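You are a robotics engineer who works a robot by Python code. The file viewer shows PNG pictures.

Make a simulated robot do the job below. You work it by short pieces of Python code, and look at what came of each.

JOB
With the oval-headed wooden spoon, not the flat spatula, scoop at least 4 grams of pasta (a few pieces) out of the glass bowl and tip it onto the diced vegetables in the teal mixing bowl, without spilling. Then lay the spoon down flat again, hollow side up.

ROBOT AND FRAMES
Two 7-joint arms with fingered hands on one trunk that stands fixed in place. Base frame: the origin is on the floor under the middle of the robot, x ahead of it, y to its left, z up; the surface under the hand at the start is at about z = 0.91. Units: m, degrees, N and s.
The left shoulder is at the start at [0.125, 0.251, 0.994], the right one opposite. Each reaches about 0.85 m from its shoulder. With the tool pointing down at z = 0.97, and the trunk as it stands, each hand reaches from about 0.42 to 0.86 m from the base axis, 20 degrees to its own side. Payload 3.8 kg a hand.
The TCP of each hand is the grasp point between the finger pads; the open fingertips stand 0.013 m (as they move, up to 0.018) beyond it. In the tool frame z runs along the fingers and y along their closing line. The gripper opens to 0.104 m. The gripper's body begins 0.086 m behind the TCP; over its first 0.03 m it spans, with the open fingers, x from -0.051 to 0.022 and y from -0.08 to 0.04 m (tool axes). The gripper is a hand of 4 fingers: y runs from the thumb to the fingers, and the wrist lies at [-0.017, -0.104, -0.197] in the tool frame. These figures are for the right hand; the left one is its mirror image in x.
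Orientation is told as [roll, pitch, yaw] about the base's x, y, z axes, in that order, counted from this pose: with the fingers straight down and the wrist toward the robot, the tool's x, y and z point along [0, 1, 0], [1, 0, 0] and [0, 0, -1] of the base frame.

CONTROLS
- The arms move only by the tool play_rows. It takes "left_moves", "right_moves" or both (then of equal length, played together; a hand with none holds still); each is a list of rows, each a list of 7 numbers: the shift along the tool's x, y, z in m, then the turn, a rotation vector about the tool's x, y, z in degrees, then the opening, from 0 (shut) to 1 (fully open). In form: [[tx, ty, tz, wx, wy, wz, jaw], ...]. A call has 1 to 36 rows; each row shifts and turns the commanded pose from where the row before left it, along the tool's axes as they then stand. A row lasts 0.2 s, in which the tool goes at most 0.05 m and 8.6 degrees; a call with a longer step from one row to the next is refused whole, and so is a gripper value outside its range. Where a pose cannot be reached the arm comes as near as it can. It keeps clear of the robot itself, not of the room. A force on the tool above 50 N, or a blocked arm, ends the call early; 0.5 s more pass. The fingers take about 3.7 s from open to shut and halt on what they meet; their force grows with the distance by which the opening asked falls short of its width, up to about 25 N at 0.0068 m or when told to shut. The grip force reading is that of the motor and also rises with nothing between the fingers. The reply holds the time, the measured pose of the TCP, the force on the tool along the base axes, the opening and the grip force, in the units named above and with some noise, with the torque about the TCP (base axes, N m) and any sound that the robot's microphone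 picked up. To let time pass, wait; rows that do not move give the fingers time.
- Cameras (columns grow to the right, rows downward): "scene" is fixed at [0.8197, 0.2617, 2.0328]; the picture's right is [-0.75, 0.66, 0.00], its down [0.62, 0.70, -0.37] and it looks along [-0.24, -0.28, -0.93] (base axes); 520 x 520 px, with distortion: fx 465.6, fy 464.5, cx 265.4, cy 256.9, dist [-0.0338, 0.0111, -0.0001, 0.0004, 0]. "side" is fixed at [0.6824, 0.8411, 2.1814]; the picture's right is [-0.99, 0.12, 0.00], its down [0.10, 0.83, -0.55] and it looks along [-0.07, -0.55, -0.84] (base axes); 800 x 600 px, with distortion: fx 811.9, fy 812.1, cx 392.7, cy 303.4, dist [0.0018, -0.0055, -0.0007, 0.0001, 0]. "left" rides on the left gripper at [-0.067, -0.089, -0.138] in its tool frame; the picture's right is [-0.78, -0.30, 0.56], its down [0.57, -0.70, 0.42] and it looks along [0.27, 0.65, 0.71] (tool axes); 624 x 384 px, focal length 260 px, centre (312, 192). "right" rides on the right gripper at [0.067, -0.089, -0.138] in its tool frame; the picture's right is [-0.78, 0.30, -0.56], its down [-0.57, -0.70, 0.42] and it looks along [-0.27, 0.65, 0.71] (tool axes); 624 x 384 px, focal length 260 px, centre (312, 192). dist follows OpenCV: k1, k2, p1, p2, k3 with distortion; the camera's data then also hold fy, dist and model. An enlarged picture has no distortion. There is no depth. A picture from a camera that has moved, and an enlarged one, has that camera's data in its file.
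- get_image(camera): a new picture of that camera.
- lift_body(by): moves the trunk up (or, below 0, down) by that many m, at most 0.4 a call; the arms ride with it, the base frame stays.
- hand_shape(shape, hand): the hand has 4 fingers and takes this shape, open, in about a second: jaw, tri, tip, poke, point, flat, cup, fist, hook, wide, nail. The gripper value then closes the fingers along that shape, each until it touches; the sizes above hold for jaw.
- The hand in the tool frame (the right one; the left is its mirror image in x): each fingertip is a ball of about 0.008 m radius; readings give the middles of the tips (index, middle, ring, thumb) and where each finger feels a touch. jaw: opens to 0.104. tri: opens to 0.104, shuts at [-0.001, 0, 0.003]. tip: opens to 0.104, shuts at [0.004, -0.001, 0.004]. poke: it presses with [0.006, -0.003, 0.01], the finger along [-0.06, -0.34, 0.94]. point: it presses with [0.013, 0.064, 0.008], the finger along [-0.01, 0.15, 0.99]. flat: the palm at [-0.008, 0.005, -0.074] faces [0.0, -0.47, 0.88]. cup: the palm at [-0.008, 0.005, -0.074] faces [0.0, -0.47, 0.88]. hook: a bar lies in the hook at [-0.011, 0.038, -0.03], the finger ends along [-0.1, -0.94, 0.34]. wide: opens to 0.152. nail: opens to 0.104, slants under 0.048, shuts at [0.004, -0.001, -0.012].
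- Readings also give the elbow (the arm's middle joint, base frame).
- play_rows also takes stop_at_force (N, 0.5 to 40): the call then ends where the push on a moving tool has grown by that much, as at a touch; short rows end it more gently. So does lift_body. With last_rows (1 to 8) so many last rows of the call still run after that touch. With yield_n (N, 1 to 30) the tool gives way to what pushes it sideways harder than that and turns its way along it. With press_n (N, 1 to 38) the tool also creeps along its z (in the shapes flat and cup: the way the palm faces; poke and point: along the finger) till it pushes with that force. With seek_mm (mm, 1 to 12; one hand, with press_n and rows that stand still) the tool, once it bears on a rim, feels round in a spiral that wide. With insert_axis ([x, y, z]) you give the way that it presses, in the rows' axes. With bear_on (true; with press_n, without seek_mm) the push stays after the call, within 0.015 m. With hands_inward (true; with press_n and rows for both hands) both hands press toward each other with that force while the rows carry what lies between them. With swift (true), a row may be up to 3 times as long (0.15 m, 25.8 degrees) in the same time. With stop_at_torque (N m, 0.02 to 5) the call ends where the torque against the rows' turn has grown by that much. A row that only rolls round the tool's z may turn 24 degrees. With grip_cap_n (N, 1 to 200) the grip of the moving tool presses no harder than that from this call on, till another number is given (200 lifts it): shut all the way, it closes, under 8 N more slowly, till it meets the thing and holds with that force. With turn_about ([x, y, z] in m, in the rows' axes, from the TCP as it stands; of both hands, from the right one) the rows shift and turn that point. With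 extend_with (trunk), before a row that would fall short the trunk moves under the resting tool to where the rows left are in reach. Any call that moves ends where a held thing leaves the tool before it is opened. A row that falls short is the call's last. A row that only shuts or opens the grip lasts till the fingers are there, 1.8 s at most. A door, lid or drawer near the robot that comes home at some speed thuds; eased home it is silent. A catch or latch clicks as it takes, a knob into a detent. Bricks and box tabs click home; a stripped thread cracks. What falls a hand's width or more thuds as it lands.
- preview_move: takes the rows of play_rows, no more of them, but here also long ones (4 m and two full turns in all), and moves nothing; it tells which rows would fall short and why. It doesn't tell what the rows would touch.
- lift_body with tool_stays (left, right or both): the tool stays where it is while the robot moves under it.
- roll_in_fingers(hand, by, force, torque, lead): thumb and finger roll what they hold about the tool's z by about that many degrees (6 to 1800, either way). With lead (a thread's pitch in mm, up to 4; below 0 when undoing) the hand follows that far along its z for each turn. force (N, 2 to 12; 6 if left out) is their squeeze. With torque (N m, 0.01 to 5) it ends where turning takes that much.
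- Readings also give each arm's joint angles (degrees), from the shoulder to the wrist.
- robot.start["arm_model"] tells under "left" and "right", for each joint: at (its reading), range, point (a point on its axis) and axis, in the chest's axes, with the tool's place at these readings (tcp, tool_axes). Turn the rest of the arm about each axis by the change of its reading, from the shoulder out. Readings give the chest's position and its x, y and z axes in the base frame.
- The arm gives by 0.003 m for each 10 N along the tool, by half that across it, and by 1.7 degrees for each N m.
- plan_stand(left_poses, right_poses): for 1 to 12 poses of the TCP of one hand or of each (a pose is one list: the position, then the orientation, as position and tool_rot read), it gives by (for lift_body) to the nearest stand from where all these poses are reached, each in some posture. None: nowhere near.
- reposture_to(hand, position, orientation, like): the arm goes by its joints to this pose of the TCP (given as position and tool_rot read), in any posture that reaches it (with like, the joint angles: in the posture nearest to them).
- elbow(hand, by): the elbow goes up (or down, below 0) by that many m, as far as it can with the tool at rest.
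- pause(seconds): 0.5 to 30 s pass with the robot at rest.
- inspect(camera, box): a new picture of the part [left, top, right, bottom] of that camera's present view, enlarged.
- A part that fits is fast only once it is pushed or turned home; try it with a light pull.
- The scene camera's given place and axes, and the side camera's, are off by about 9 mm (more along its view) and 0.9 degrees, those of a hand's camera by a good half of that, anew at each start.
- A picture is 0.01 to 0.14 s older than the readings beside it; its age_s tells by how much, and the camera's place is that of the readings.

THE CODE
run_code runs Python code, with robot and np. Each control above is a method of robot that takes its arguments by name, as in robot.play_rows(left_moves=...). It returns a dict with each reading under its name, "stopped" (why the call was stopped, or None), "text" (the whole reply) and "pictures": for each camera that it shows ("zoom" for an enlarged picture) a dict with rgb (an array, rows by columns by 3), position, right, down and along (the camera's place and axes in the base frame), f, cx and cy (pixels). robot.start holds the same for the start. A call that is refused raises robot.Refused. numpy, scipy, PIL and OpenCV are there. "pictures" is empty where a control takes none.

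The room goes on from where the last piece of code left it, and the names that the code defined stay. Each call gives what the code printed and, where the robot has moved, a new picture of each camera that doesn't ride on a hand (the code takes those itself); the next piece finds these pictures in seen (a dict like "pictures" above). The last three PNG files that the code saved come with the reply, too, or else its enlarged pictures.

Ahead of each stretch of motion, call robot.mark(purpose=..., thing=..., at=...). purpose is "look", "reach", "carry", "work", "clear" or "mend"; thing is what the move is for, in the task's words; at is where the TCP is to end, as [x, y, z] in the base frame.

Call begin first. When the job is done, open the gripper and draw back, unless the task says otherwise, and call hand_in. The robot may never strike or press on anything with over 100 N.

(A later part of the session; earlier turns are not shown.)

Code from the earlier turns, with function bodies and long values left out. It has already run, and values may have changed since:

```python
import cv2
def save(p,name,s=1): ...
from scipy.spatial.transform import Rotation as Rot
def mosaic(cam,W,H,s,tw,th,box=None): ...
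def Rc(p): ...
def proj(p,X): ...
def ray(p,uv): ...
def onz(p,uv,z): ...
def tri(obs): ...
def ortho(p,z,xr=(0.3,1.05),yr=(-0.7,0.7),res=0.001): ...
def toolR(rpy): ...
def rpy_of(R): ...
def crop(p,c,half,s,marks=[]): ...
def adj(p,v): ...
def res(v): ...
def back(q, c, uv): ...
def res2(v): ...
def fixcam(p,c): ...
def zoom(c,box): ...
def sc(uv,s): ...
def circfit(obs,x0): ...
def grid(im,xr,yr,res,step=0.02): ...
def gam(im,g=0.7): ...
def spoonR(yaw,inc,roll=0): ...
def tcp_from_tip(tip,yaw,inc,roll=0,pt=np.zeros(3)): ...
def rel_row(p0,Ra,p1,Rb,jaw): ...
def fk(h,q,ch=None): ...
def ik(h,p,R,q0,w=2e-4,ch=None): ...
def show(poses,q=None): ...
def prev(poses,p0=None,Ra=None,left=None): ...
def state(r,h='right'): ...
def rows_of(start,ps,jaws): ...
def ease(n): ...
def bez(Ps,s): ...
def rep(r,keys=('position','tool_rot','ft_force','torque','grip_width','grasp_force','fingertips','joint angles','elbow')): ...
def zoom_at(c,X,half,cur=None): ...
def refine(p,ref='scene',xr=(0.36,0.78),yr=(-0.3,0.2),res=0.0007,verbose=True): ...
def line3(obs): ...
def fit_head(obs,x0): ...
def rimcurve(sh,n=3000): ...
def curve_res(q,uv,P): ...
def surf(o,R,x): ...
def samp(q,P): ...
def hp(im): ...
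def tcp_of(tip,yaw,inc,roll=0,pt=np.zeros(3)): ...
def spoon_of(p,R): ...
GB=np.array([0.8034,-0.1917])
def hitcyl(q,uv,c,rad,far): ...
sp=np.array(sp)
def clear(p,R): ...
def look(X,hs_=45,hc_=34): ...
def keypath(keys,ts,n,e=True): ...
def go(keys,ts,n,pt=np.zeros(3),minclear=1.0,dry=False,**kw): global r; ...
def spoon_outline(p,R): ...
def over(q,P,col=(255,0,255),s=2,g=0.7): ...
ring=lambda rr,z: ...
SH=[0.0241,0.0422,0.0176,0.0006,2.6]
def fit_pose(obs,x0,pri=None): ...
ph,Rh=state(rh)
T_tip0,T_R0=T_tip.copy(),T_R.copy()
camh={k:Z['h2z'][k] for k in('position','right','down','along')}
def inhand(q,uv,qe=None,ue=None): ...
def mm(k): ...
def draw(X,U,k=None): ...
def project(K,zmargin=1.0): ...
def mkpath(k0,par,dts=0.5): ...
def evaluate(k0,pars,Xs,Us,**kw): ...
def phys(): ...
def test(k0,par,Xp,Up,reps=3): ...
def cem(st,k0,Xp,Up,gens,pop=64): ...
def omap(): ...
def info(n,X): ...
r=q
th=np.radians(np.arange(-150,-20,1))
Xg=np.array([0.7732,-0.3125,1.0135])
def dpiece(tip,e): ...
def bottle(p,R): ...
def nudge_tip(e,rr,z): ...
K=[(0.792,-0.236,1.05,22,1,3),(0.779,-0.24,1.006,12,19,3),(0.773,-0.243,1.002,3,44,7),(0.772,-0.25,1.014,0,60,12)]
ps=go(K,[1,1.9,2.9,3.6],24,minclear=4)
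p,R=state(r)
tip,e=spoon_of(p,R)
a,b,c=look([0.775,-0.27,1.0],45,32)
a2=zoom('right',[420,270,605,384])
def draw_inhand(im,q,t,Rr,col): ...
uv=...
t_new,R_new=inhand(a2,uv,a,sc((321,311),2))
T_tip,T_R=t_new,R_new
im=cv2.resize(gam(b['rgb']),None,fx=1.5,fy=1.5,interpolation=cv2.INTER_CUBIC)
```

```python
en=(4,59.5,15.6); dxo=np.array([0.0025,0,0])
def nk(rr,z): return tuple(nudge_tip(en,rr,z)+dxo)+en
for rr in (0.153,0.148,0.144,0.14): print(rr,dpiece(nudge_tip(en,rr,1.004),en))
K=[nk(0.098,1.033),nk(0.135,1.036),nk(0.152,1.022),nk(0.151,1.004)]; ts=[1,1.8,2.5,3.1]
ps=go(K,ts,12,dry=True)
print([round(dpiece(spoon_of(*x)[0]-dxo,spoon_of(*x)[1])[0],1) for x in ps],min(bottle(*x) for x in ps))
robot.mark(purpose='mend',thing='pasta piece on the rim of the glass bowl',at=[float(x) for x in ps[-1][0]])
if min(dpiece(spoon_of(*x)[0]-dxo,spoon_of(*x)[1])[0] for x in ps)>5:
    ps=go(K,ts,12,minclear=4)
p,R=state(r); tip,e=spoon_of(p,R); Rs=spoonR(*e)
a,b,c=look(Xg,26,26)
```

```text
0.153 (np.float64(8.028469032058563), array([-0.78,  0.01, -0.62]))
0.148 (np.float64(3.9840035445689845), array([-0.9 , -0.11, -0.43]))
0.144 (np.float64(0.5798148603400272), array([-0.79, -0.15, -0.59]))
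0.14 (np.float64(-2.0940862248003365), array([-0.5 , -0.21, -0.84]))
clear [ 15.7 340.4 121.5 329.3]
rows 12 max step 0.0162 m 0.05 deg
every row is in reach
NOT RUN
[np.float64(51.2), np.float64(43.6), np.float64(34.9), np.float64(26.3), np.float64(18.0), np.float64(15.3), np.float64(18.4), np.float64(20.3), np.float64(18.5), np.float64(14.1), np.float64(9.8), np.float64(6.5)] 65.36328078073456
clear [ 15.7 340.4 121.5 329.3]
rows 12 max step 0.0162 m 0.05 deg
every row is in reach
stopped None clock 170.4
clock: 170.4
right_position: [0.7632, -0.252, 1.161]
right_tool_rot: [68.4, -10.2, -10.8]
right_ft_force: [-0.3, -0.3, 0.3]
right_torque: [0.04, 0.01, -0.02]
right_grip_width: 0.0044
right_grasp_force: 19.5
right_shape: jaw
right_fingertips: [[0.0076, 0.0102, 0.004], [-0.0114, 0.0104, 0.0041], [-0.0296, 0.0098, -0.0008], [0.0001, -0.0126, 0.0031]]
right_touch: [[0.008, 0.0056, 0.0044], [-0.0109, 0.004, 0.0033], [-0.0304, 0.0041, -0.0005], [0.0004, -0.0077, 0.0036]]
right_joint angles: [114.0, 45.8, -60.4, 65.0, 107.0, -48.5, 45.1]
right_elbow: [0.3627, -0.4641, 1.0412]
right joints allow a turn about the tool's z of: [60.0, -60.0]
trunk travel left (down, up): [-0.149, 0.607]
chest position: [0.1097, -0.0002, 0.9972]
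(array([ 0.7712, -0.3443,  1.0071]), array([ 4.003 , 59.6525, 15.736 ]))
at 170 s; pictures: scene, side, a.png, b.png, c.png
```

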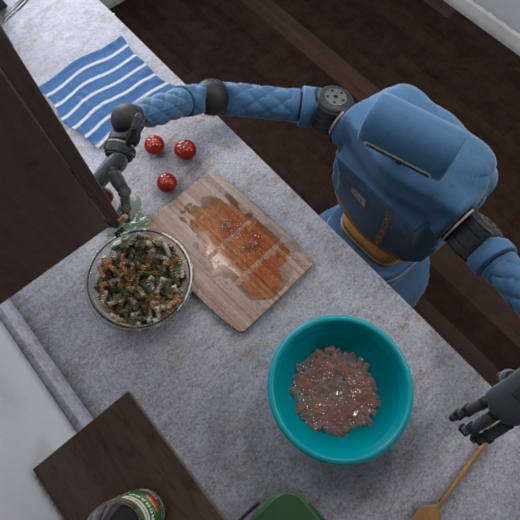

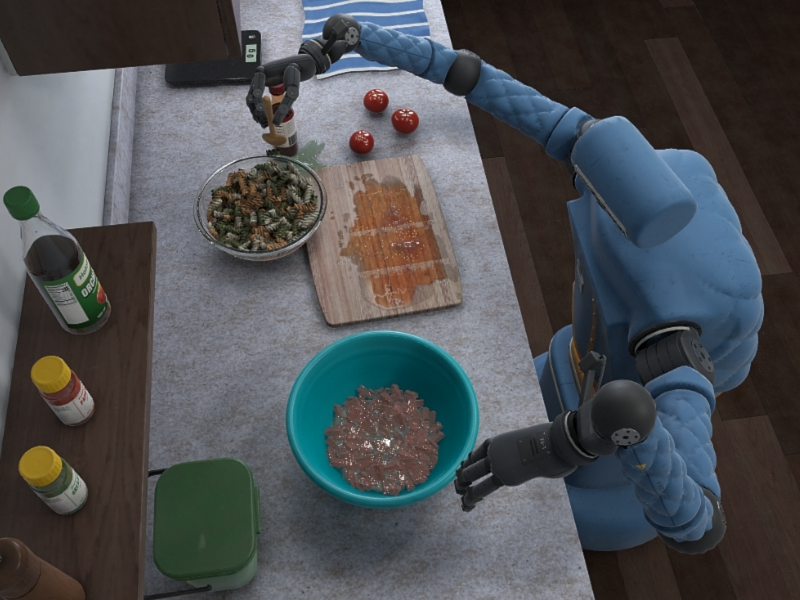

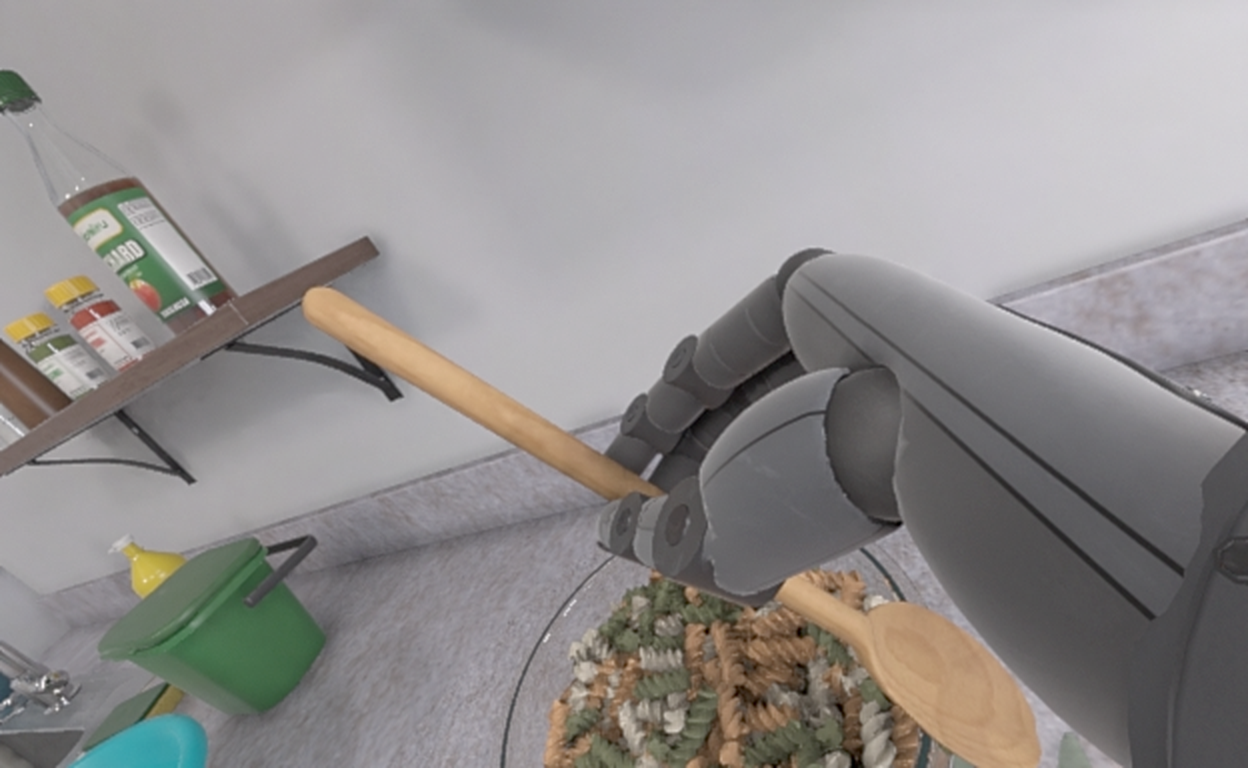

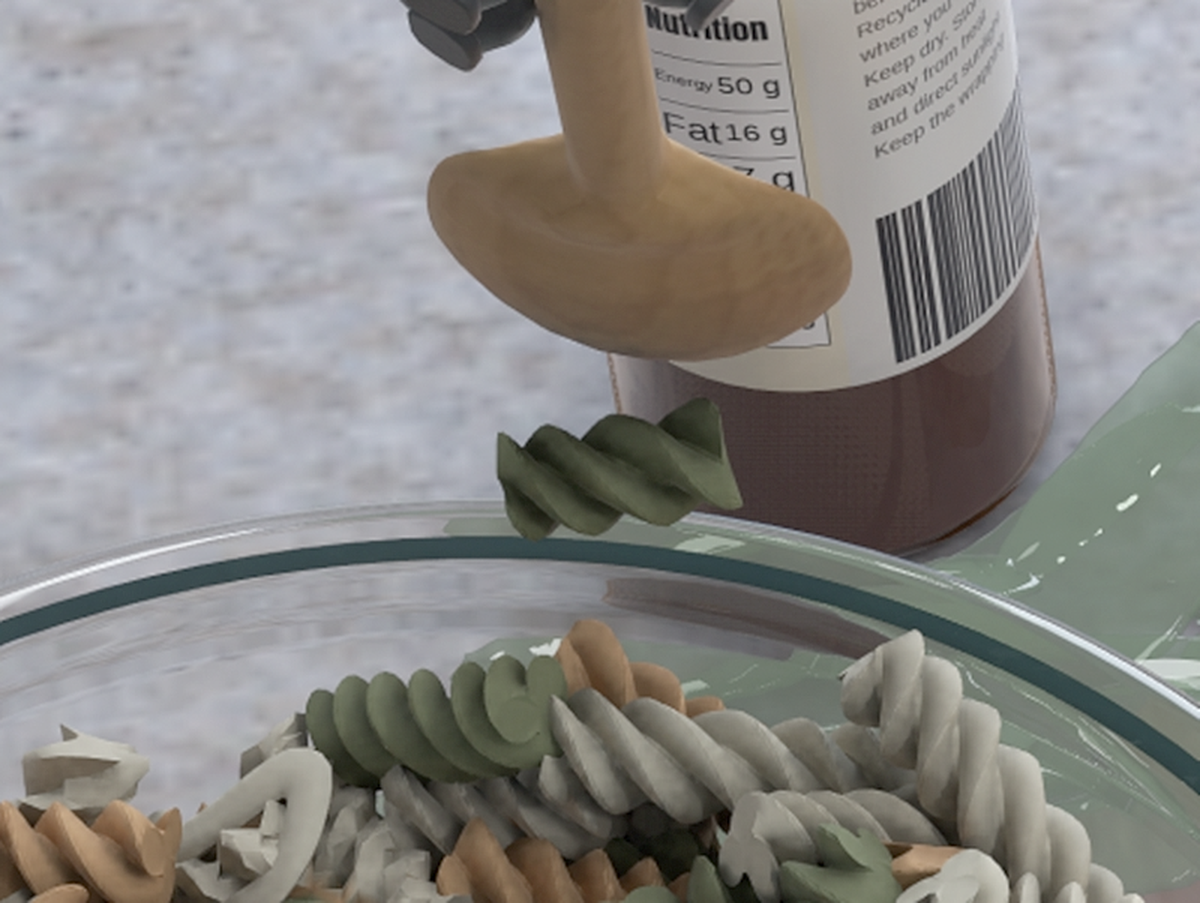

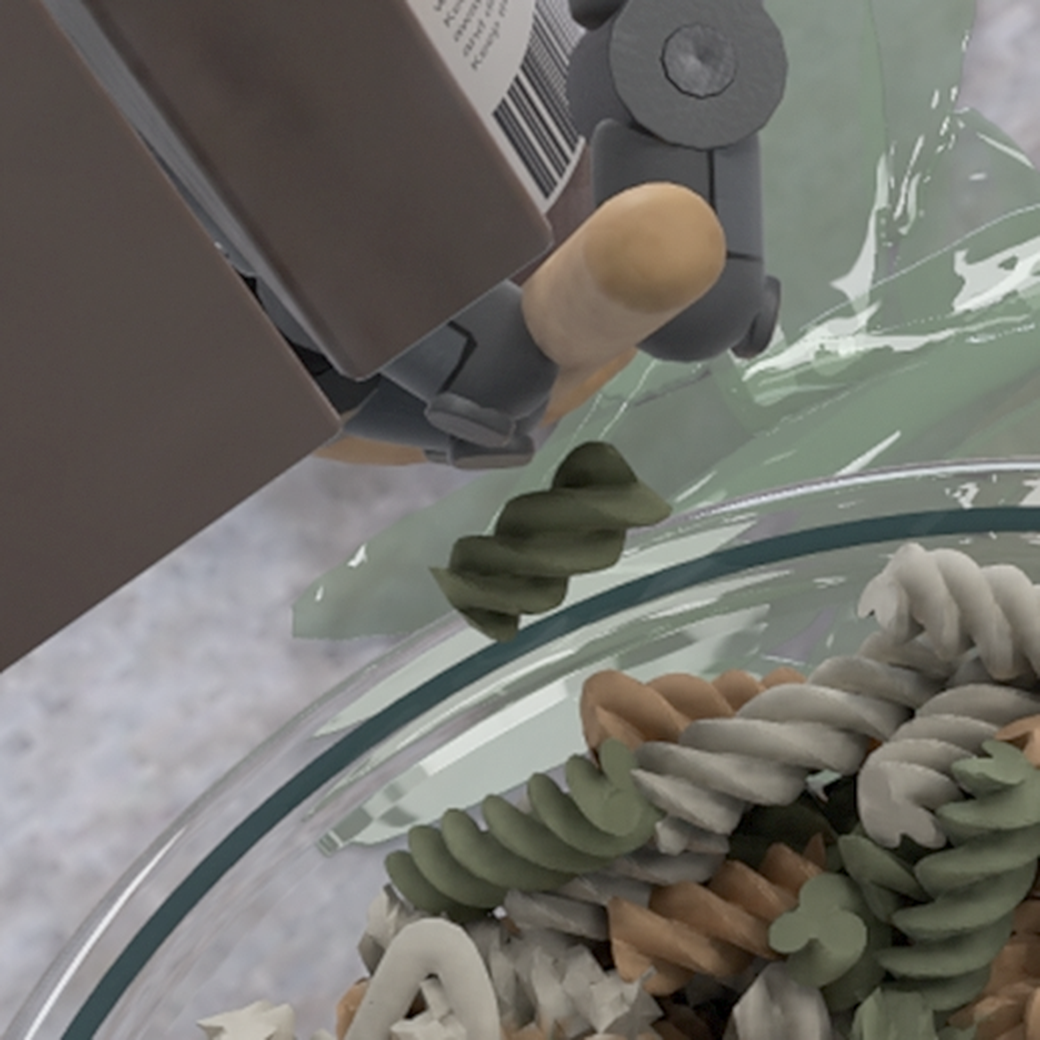

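```python
cm=zoom_at('scene',[0.775,-0.215,0.99],46); bm=zoom_at('side',[0.778,-0.215,0.99],42)
save(gam(cm['rgb']),'c.png',2.3); save(gam(bm['rgb']),'b.png',1.5)
xr,yr=(0.68,0.88),(-0.32,-0.10)
save(grid(gam(ortho(cm,0.99,xr,yr,0.0002)[0]),xr,yr,0.0002),'a.png')
```

```text
at 170 s; pictures: c.png, b.png, a.png
```

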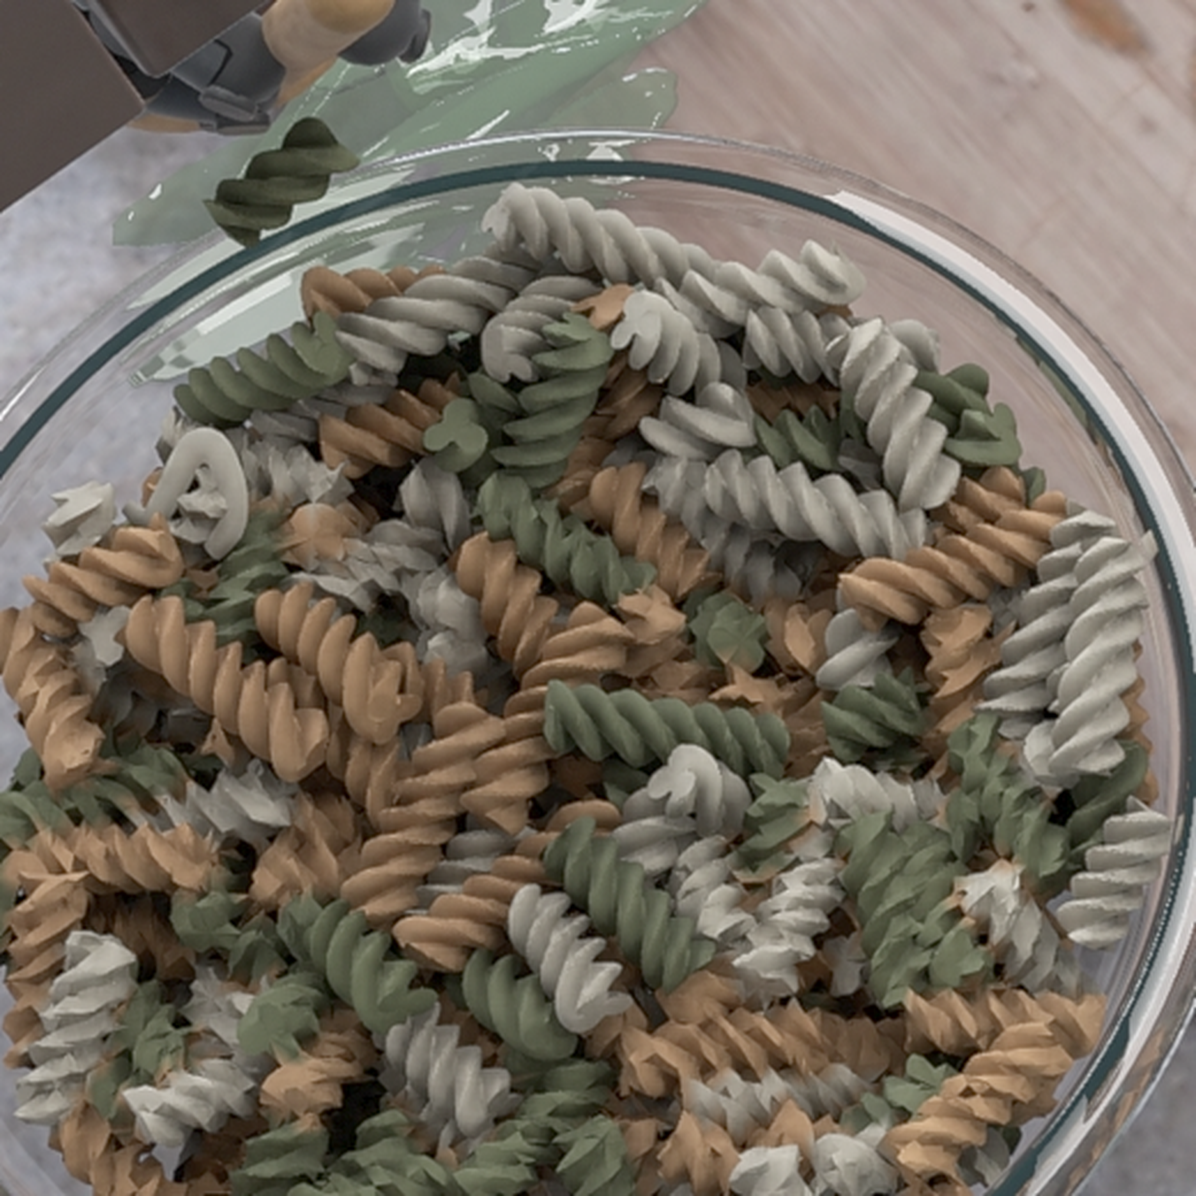

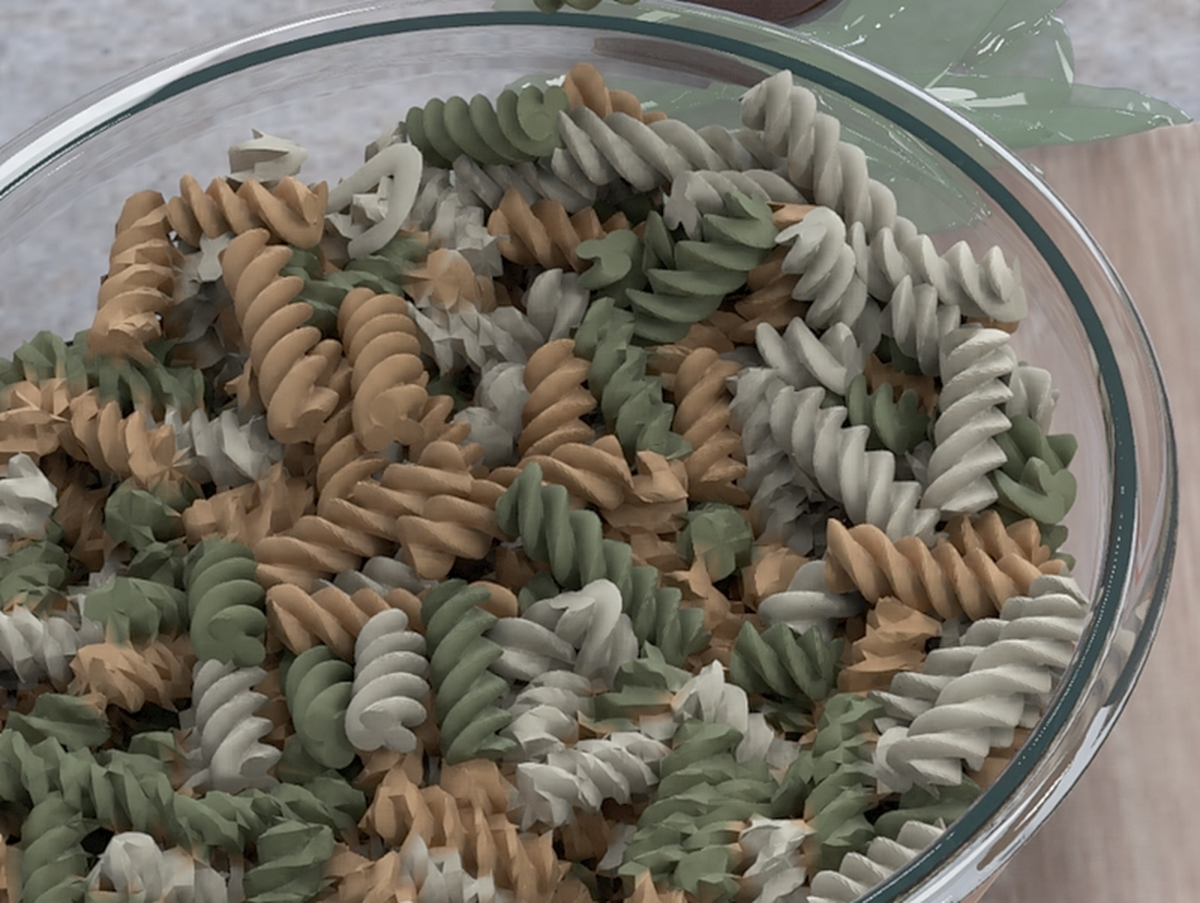

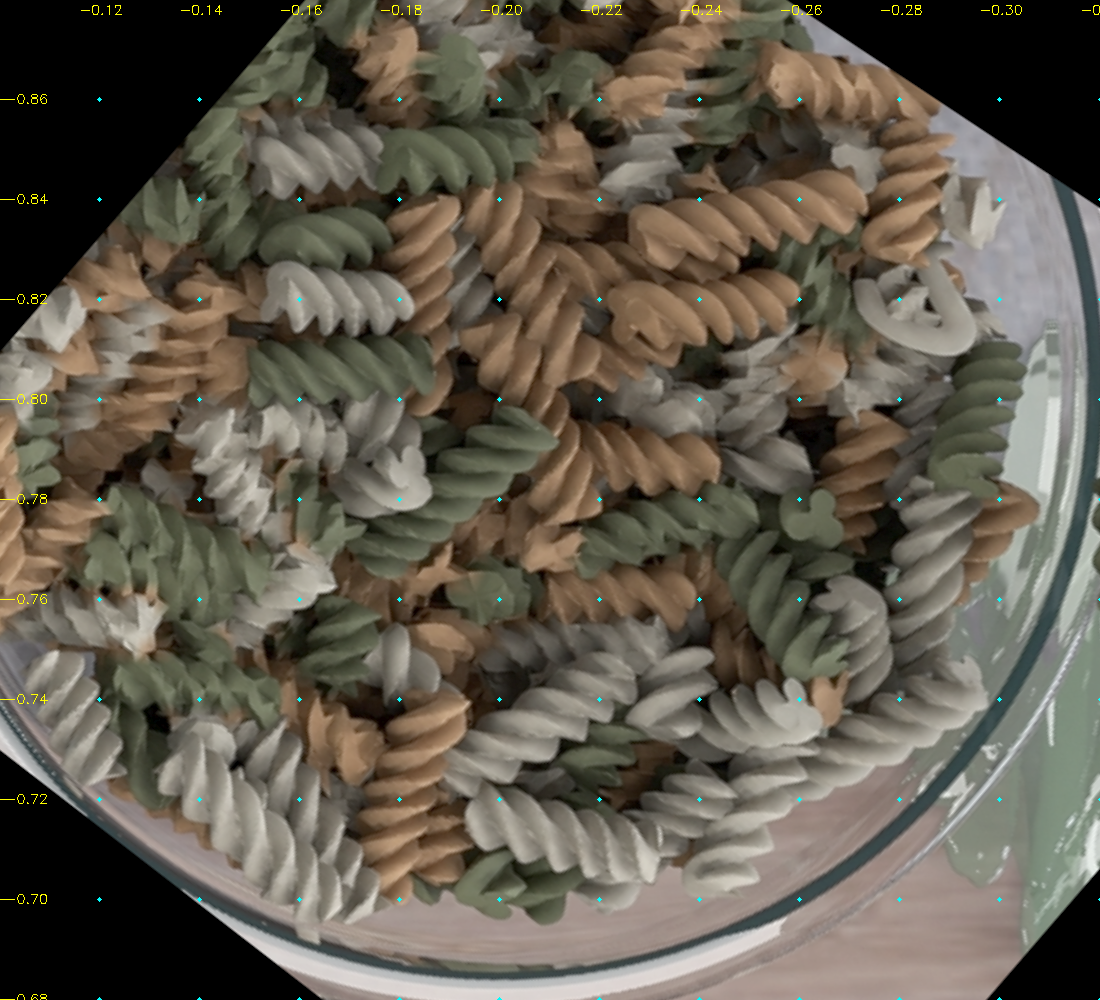

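```python
dxo=np.array([0.004,0,0])
K=[nk(0.142,1.0045),nk(0.133,1.008),nk(0.123,1.0115),nk(0.111,1.013)]; ts=[1,2,3,4]
ps=go(K,ts,12,dry=True)
robot.mark(purpose='mend',thing='pasta piece on the rim of the glass bowl',at=[float(x) for x in ps[-1][0]])
ps=go(K,ts,12,minclear=0.5)
p,R=state(r); tip,e=spoon_of(p,R); Rs=spoonR(*e)
a,b,c=look([0.775,-0.28,1.0],45,36)
```

```text
clear [  1.5 379.8 121.8 372.2]
rows 12 max step 0.0043 m 0.07 deg
every row is in reach
NOT RUN
clear [  1.5 379.8 121.8 372.2]
rows 12 max step 0.0043 m 0.07 deg
every row is in reach
stopped None clock 173.2
clock: 173.2
right_position: [0.7763, -0.2111, 1.1692]
right_tool_rot: [68.2, -10.0, -10.8]
right_ft_force: [-0.8, -0.2, -1.0]
right_torque: [0.03, -0.01, -0.01]
right_grip_width: 0.0044
right_grasp_force: 20.0
right_shape: jaw
right_fingertips: [[0.0076, 0.0102, 0.004], [-0.0114, 0.0104, 0.0041], [-0.0296, 0.0094, -0.0004], [0.0001, -0.0126, 0.0031]]
right_touch: [[0.007, 0.0045, 0.0044], [-0.0113, 0.0033, 0.003], [-0.0298, 0.0027, -0.0001], [-0.0003, -0.0076, 0.003]]
right_joint angles: [115.8, 40.5, -61.9, 63.1, 103.0, -47.0, 49.2]
right_elbow: [0.3816, -0.4415, 1.0501]
right joints allow a turn about the tool's z of: [50.0, -60.0]
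trunk travel left (down, up): [-0.149, 0.607]
chest position: [0.1098, -0.0, 0.9971]
(array([ 0.7836, -0.3038,  1.0156]), array([ 3.5538, 59.5123, 15.2558]))
at 174 s; pictures: scene, side, a.png, b.png, c.png
```

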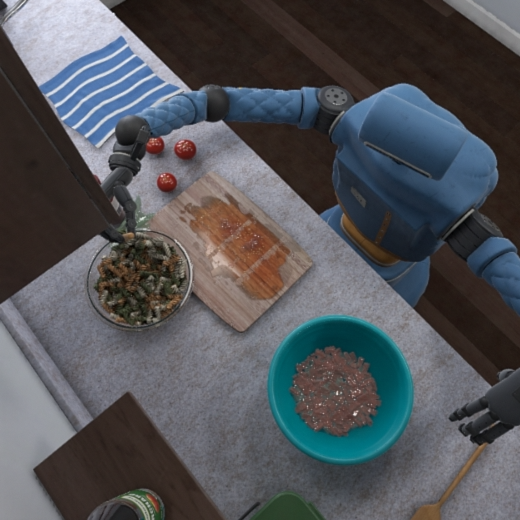

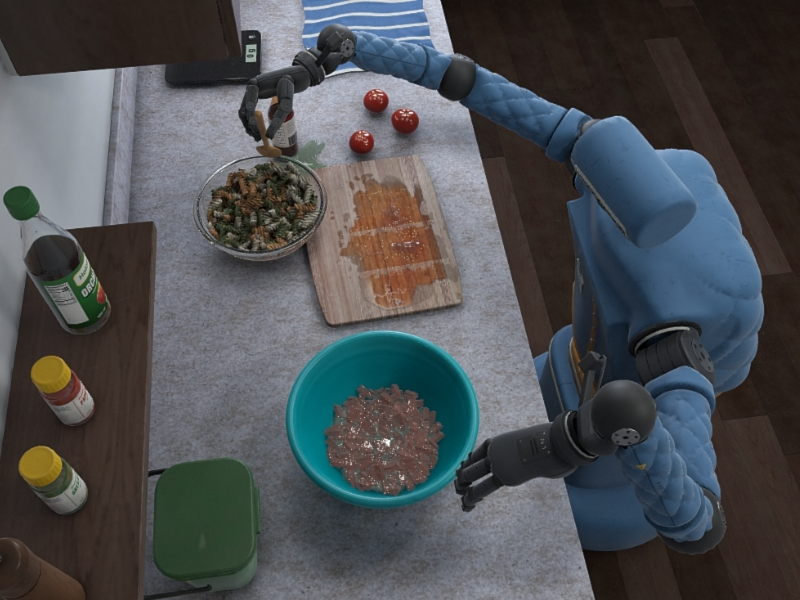

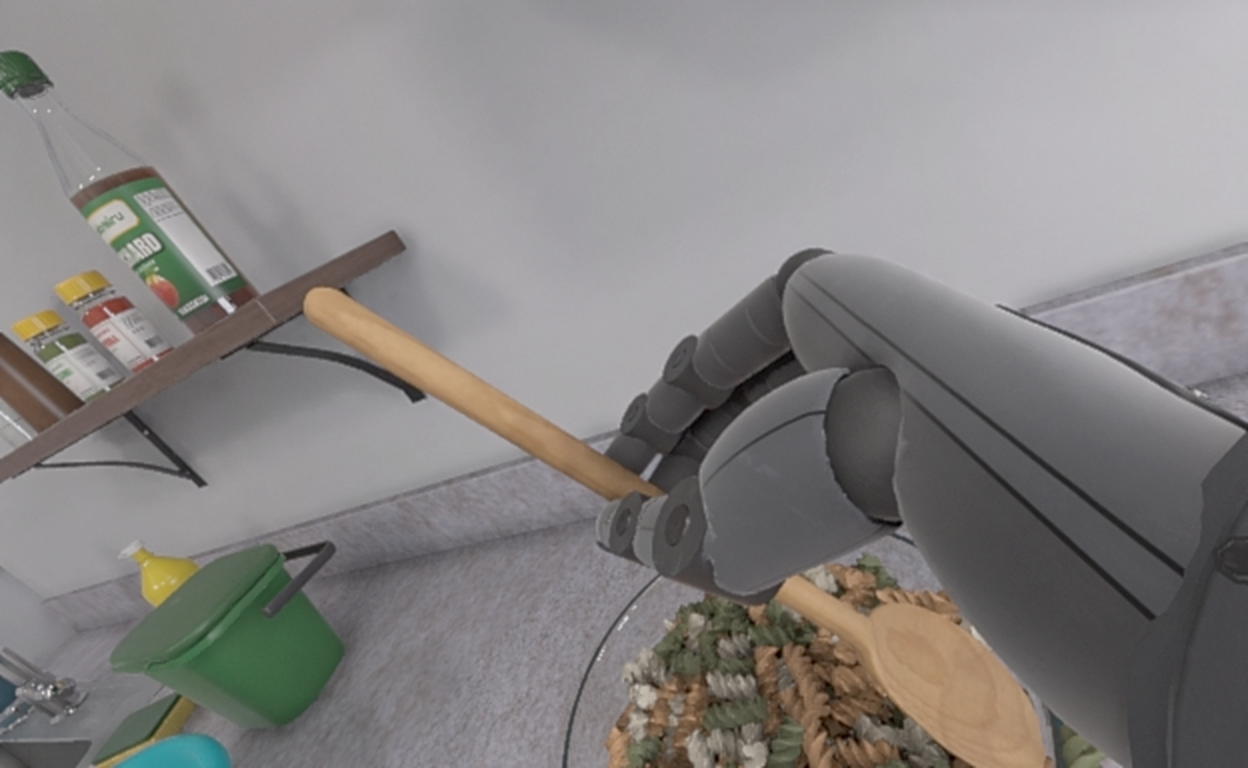

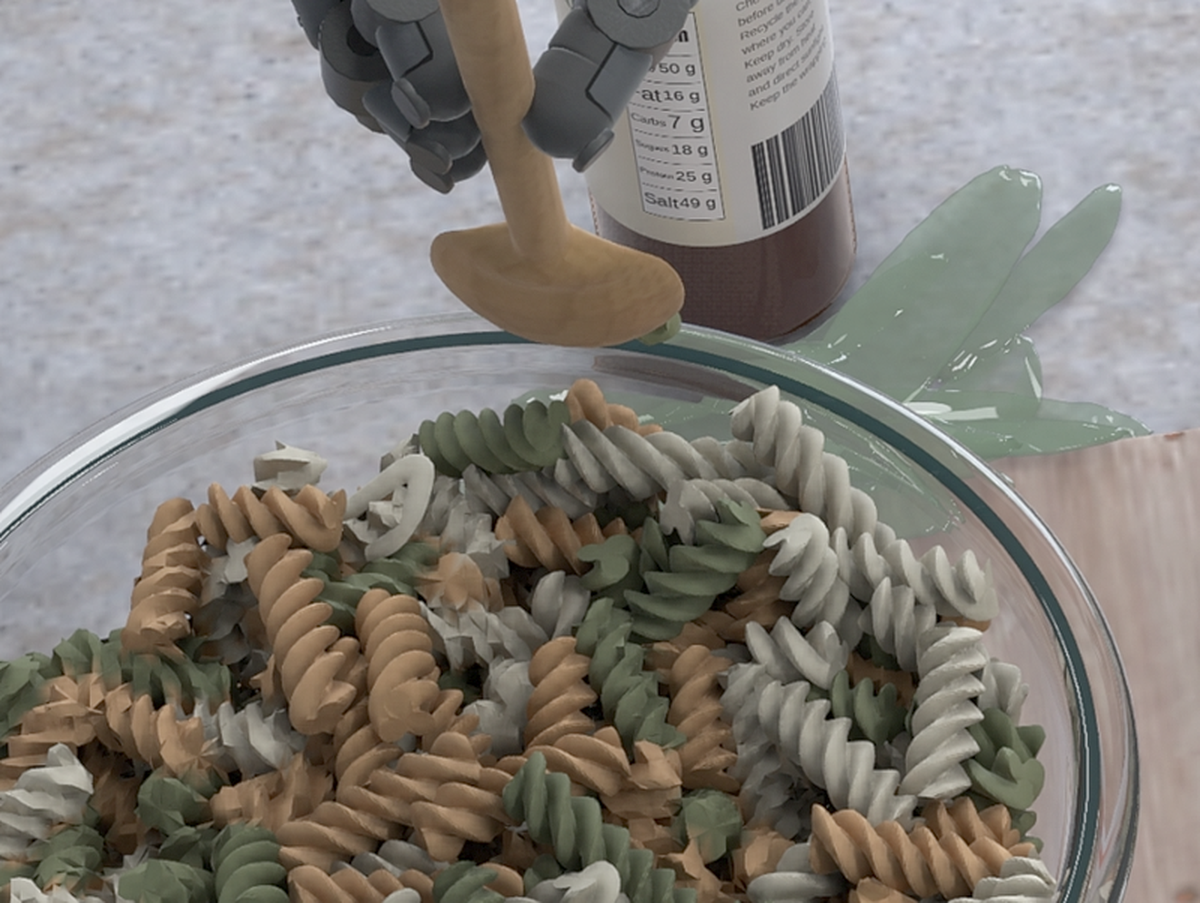

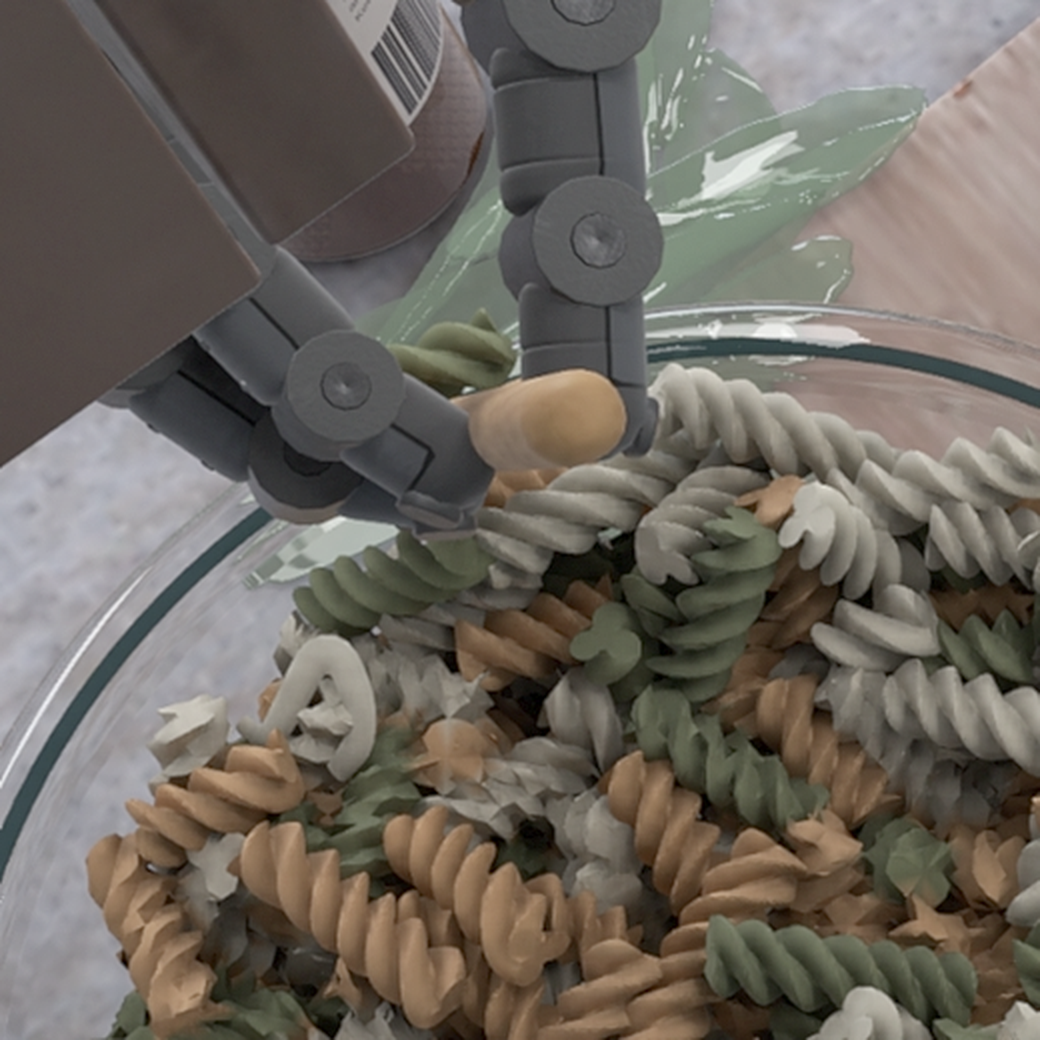

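```python
c5=zoom_at('scene',Xg,14); b3=zoom_at('side',Xg,14); a2=zoom('right',[470,310,590,384])
im=cv2.resize(gam(c5['rgb']),None,fx=2,fy=2,interpolation=cv2.INTER_CUBIC); im2=cv2.resize(gam(b3['rgb']),None,fx=1.5,fy=1.5,interpolation=cv2.INTER_CUBIC)
for I,cam,s in[(im,c5,2),(im2,b3,1.5)]:
  for rr,z,col in[(0.1215,1.008,(255,0,0)),(0.126,1.005,(255,255,0)),(0.117,1.005,(0,255,255))]:
    u=proj(cam,np.c_[GB[0]+rr*np.cos(th),GB[1]+rr*np.sin(th),th*0+z]); cv2.polylines(I,[np.round((u+0.5)*s).astype(np.int32)],False,col,1)
  cv2.circle(I,tuple(np.round((proj(cam,Xg)[0]+0.5)*s).astype(int).tolist()),4,(255,0,255),-1)
  cv2.polylines(I,[np.round((proj(cam,spoon_outline(p,R))+0.5)*s).astype(np.int32)],True,(255,0,255),1)
save(im,'c.png'); save(im2,'b.png'); save(gam(a2['rgb']),'a.png',2)
```

```text
at 174 s; pictures: c.png, b.png, a.png
```

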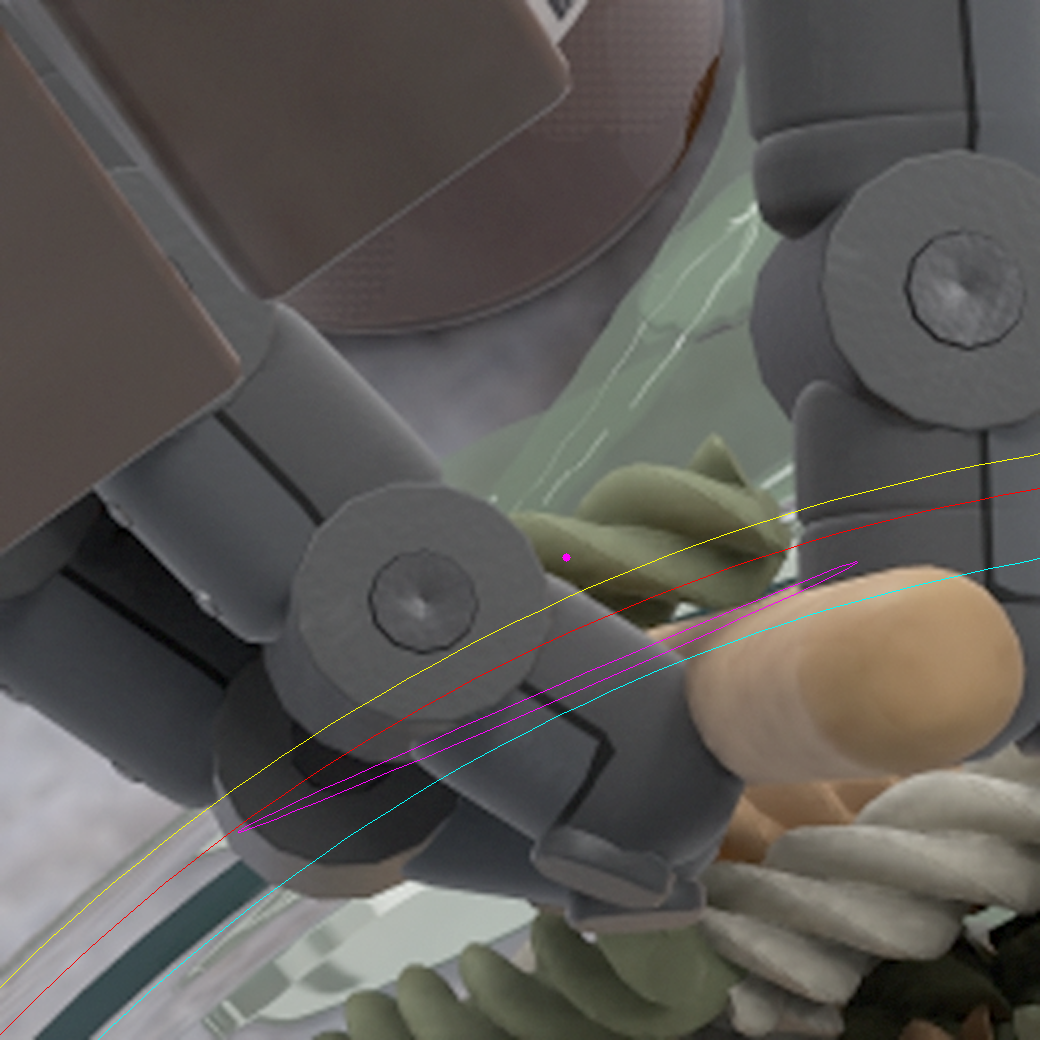

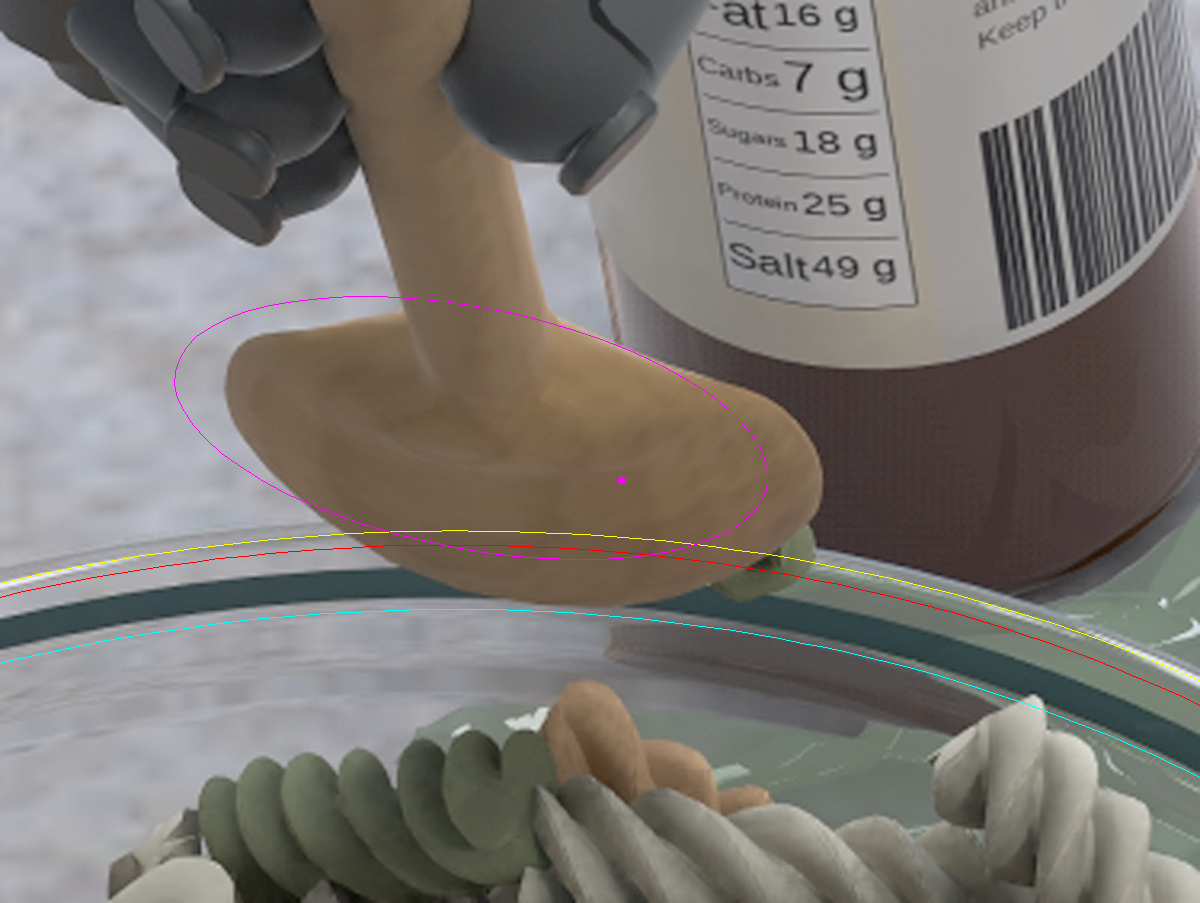

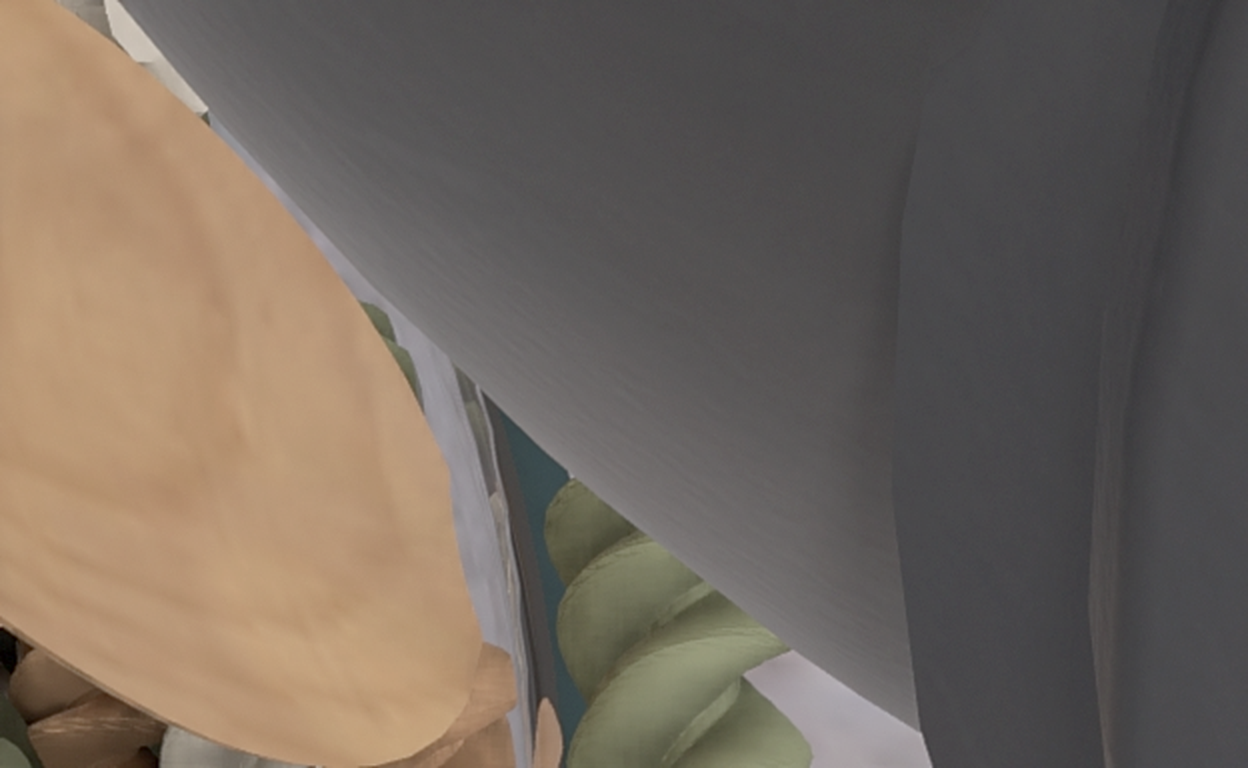

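```python
def handcam(q,p,R):
    M=R@Rh.T
    return dict(q,position=p+M@(camh['position']-ph),right=M@camh['right'],down=M@camh['down'],along=M@camh['along'])
a3=zoom('right',[250,230,600,384]); q=handcam(a3,p,R); print(q['position'],a3['rgb'].shape)
im=cv2.resize(gam(a3['rgb']),None,fx=2,fy=2,interpolation=cv2.INTER_CUBIC)
th2=np.radians(np.arange(0,361,2))
for rr,z,col in[(0.1215,1.008,(255,0,0)),(0.126,1.005,(255,255,0)),(0.117,1.005,(0,255,255))]:
    u=proj(q,np.c_[GB[0]+0.004+rr*np.cos(th2),GB[1]+rr*np.sin(th2),th2*0+z]); cv2.polylines(im,[np.round((u+0.5)*2).astype(np.int32)],False,col,1)
cv2.polylines(im,[np.round((proj(q,spoon_outline(p,R))+0.5)*2).astype(np.int32)],True,(255,0,255),1)
cv2.circle(im,tuple(np.round((proj(q,Xg+[0.001,0.002,0])[0]+0.5)*2).astype(int).tolist()),4,(255,0,255),-1)
save(im,'a.png')
q2=handcam(a2,p,R); im=cv2.resize(gam(a2['rgb']),None,fx=2,fy=2,interpolation=cv2.INTER_CUBIC)
for rr,z,col in[(0.1215,1.008,(255,0,0)),(0.126,1.005,(255,255,0)),(0.117,1.005,(0,255,255))]:
    u=proj(q2,np.c_[GB[0]+0.004+rr*np.cos(th2),GB[1]+rr*np.sin(th2),th2*0+z]); cv2.polylines(im,[np.round((u+0.5)*2).astype(np.int32)],False,col,1)
cv2.polylines(im,[np.round((proj(q2,spoon_outline(p,R))+0.5)*2).astype(np.int32)],True,(255,0,255),1)
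cv2.circle(im,tuple(np.round((proj(q2,Xg+[0.001,0.002,0])[0]+0.5)*2).astype(int).tolist()),4,(255,0,255),-1)
save(im,'b.png')
```

```text
[ 0.6513 -0.2934  1.2698] (384, 624, 3)
at 174 s; pictures: a.png, b.png
```

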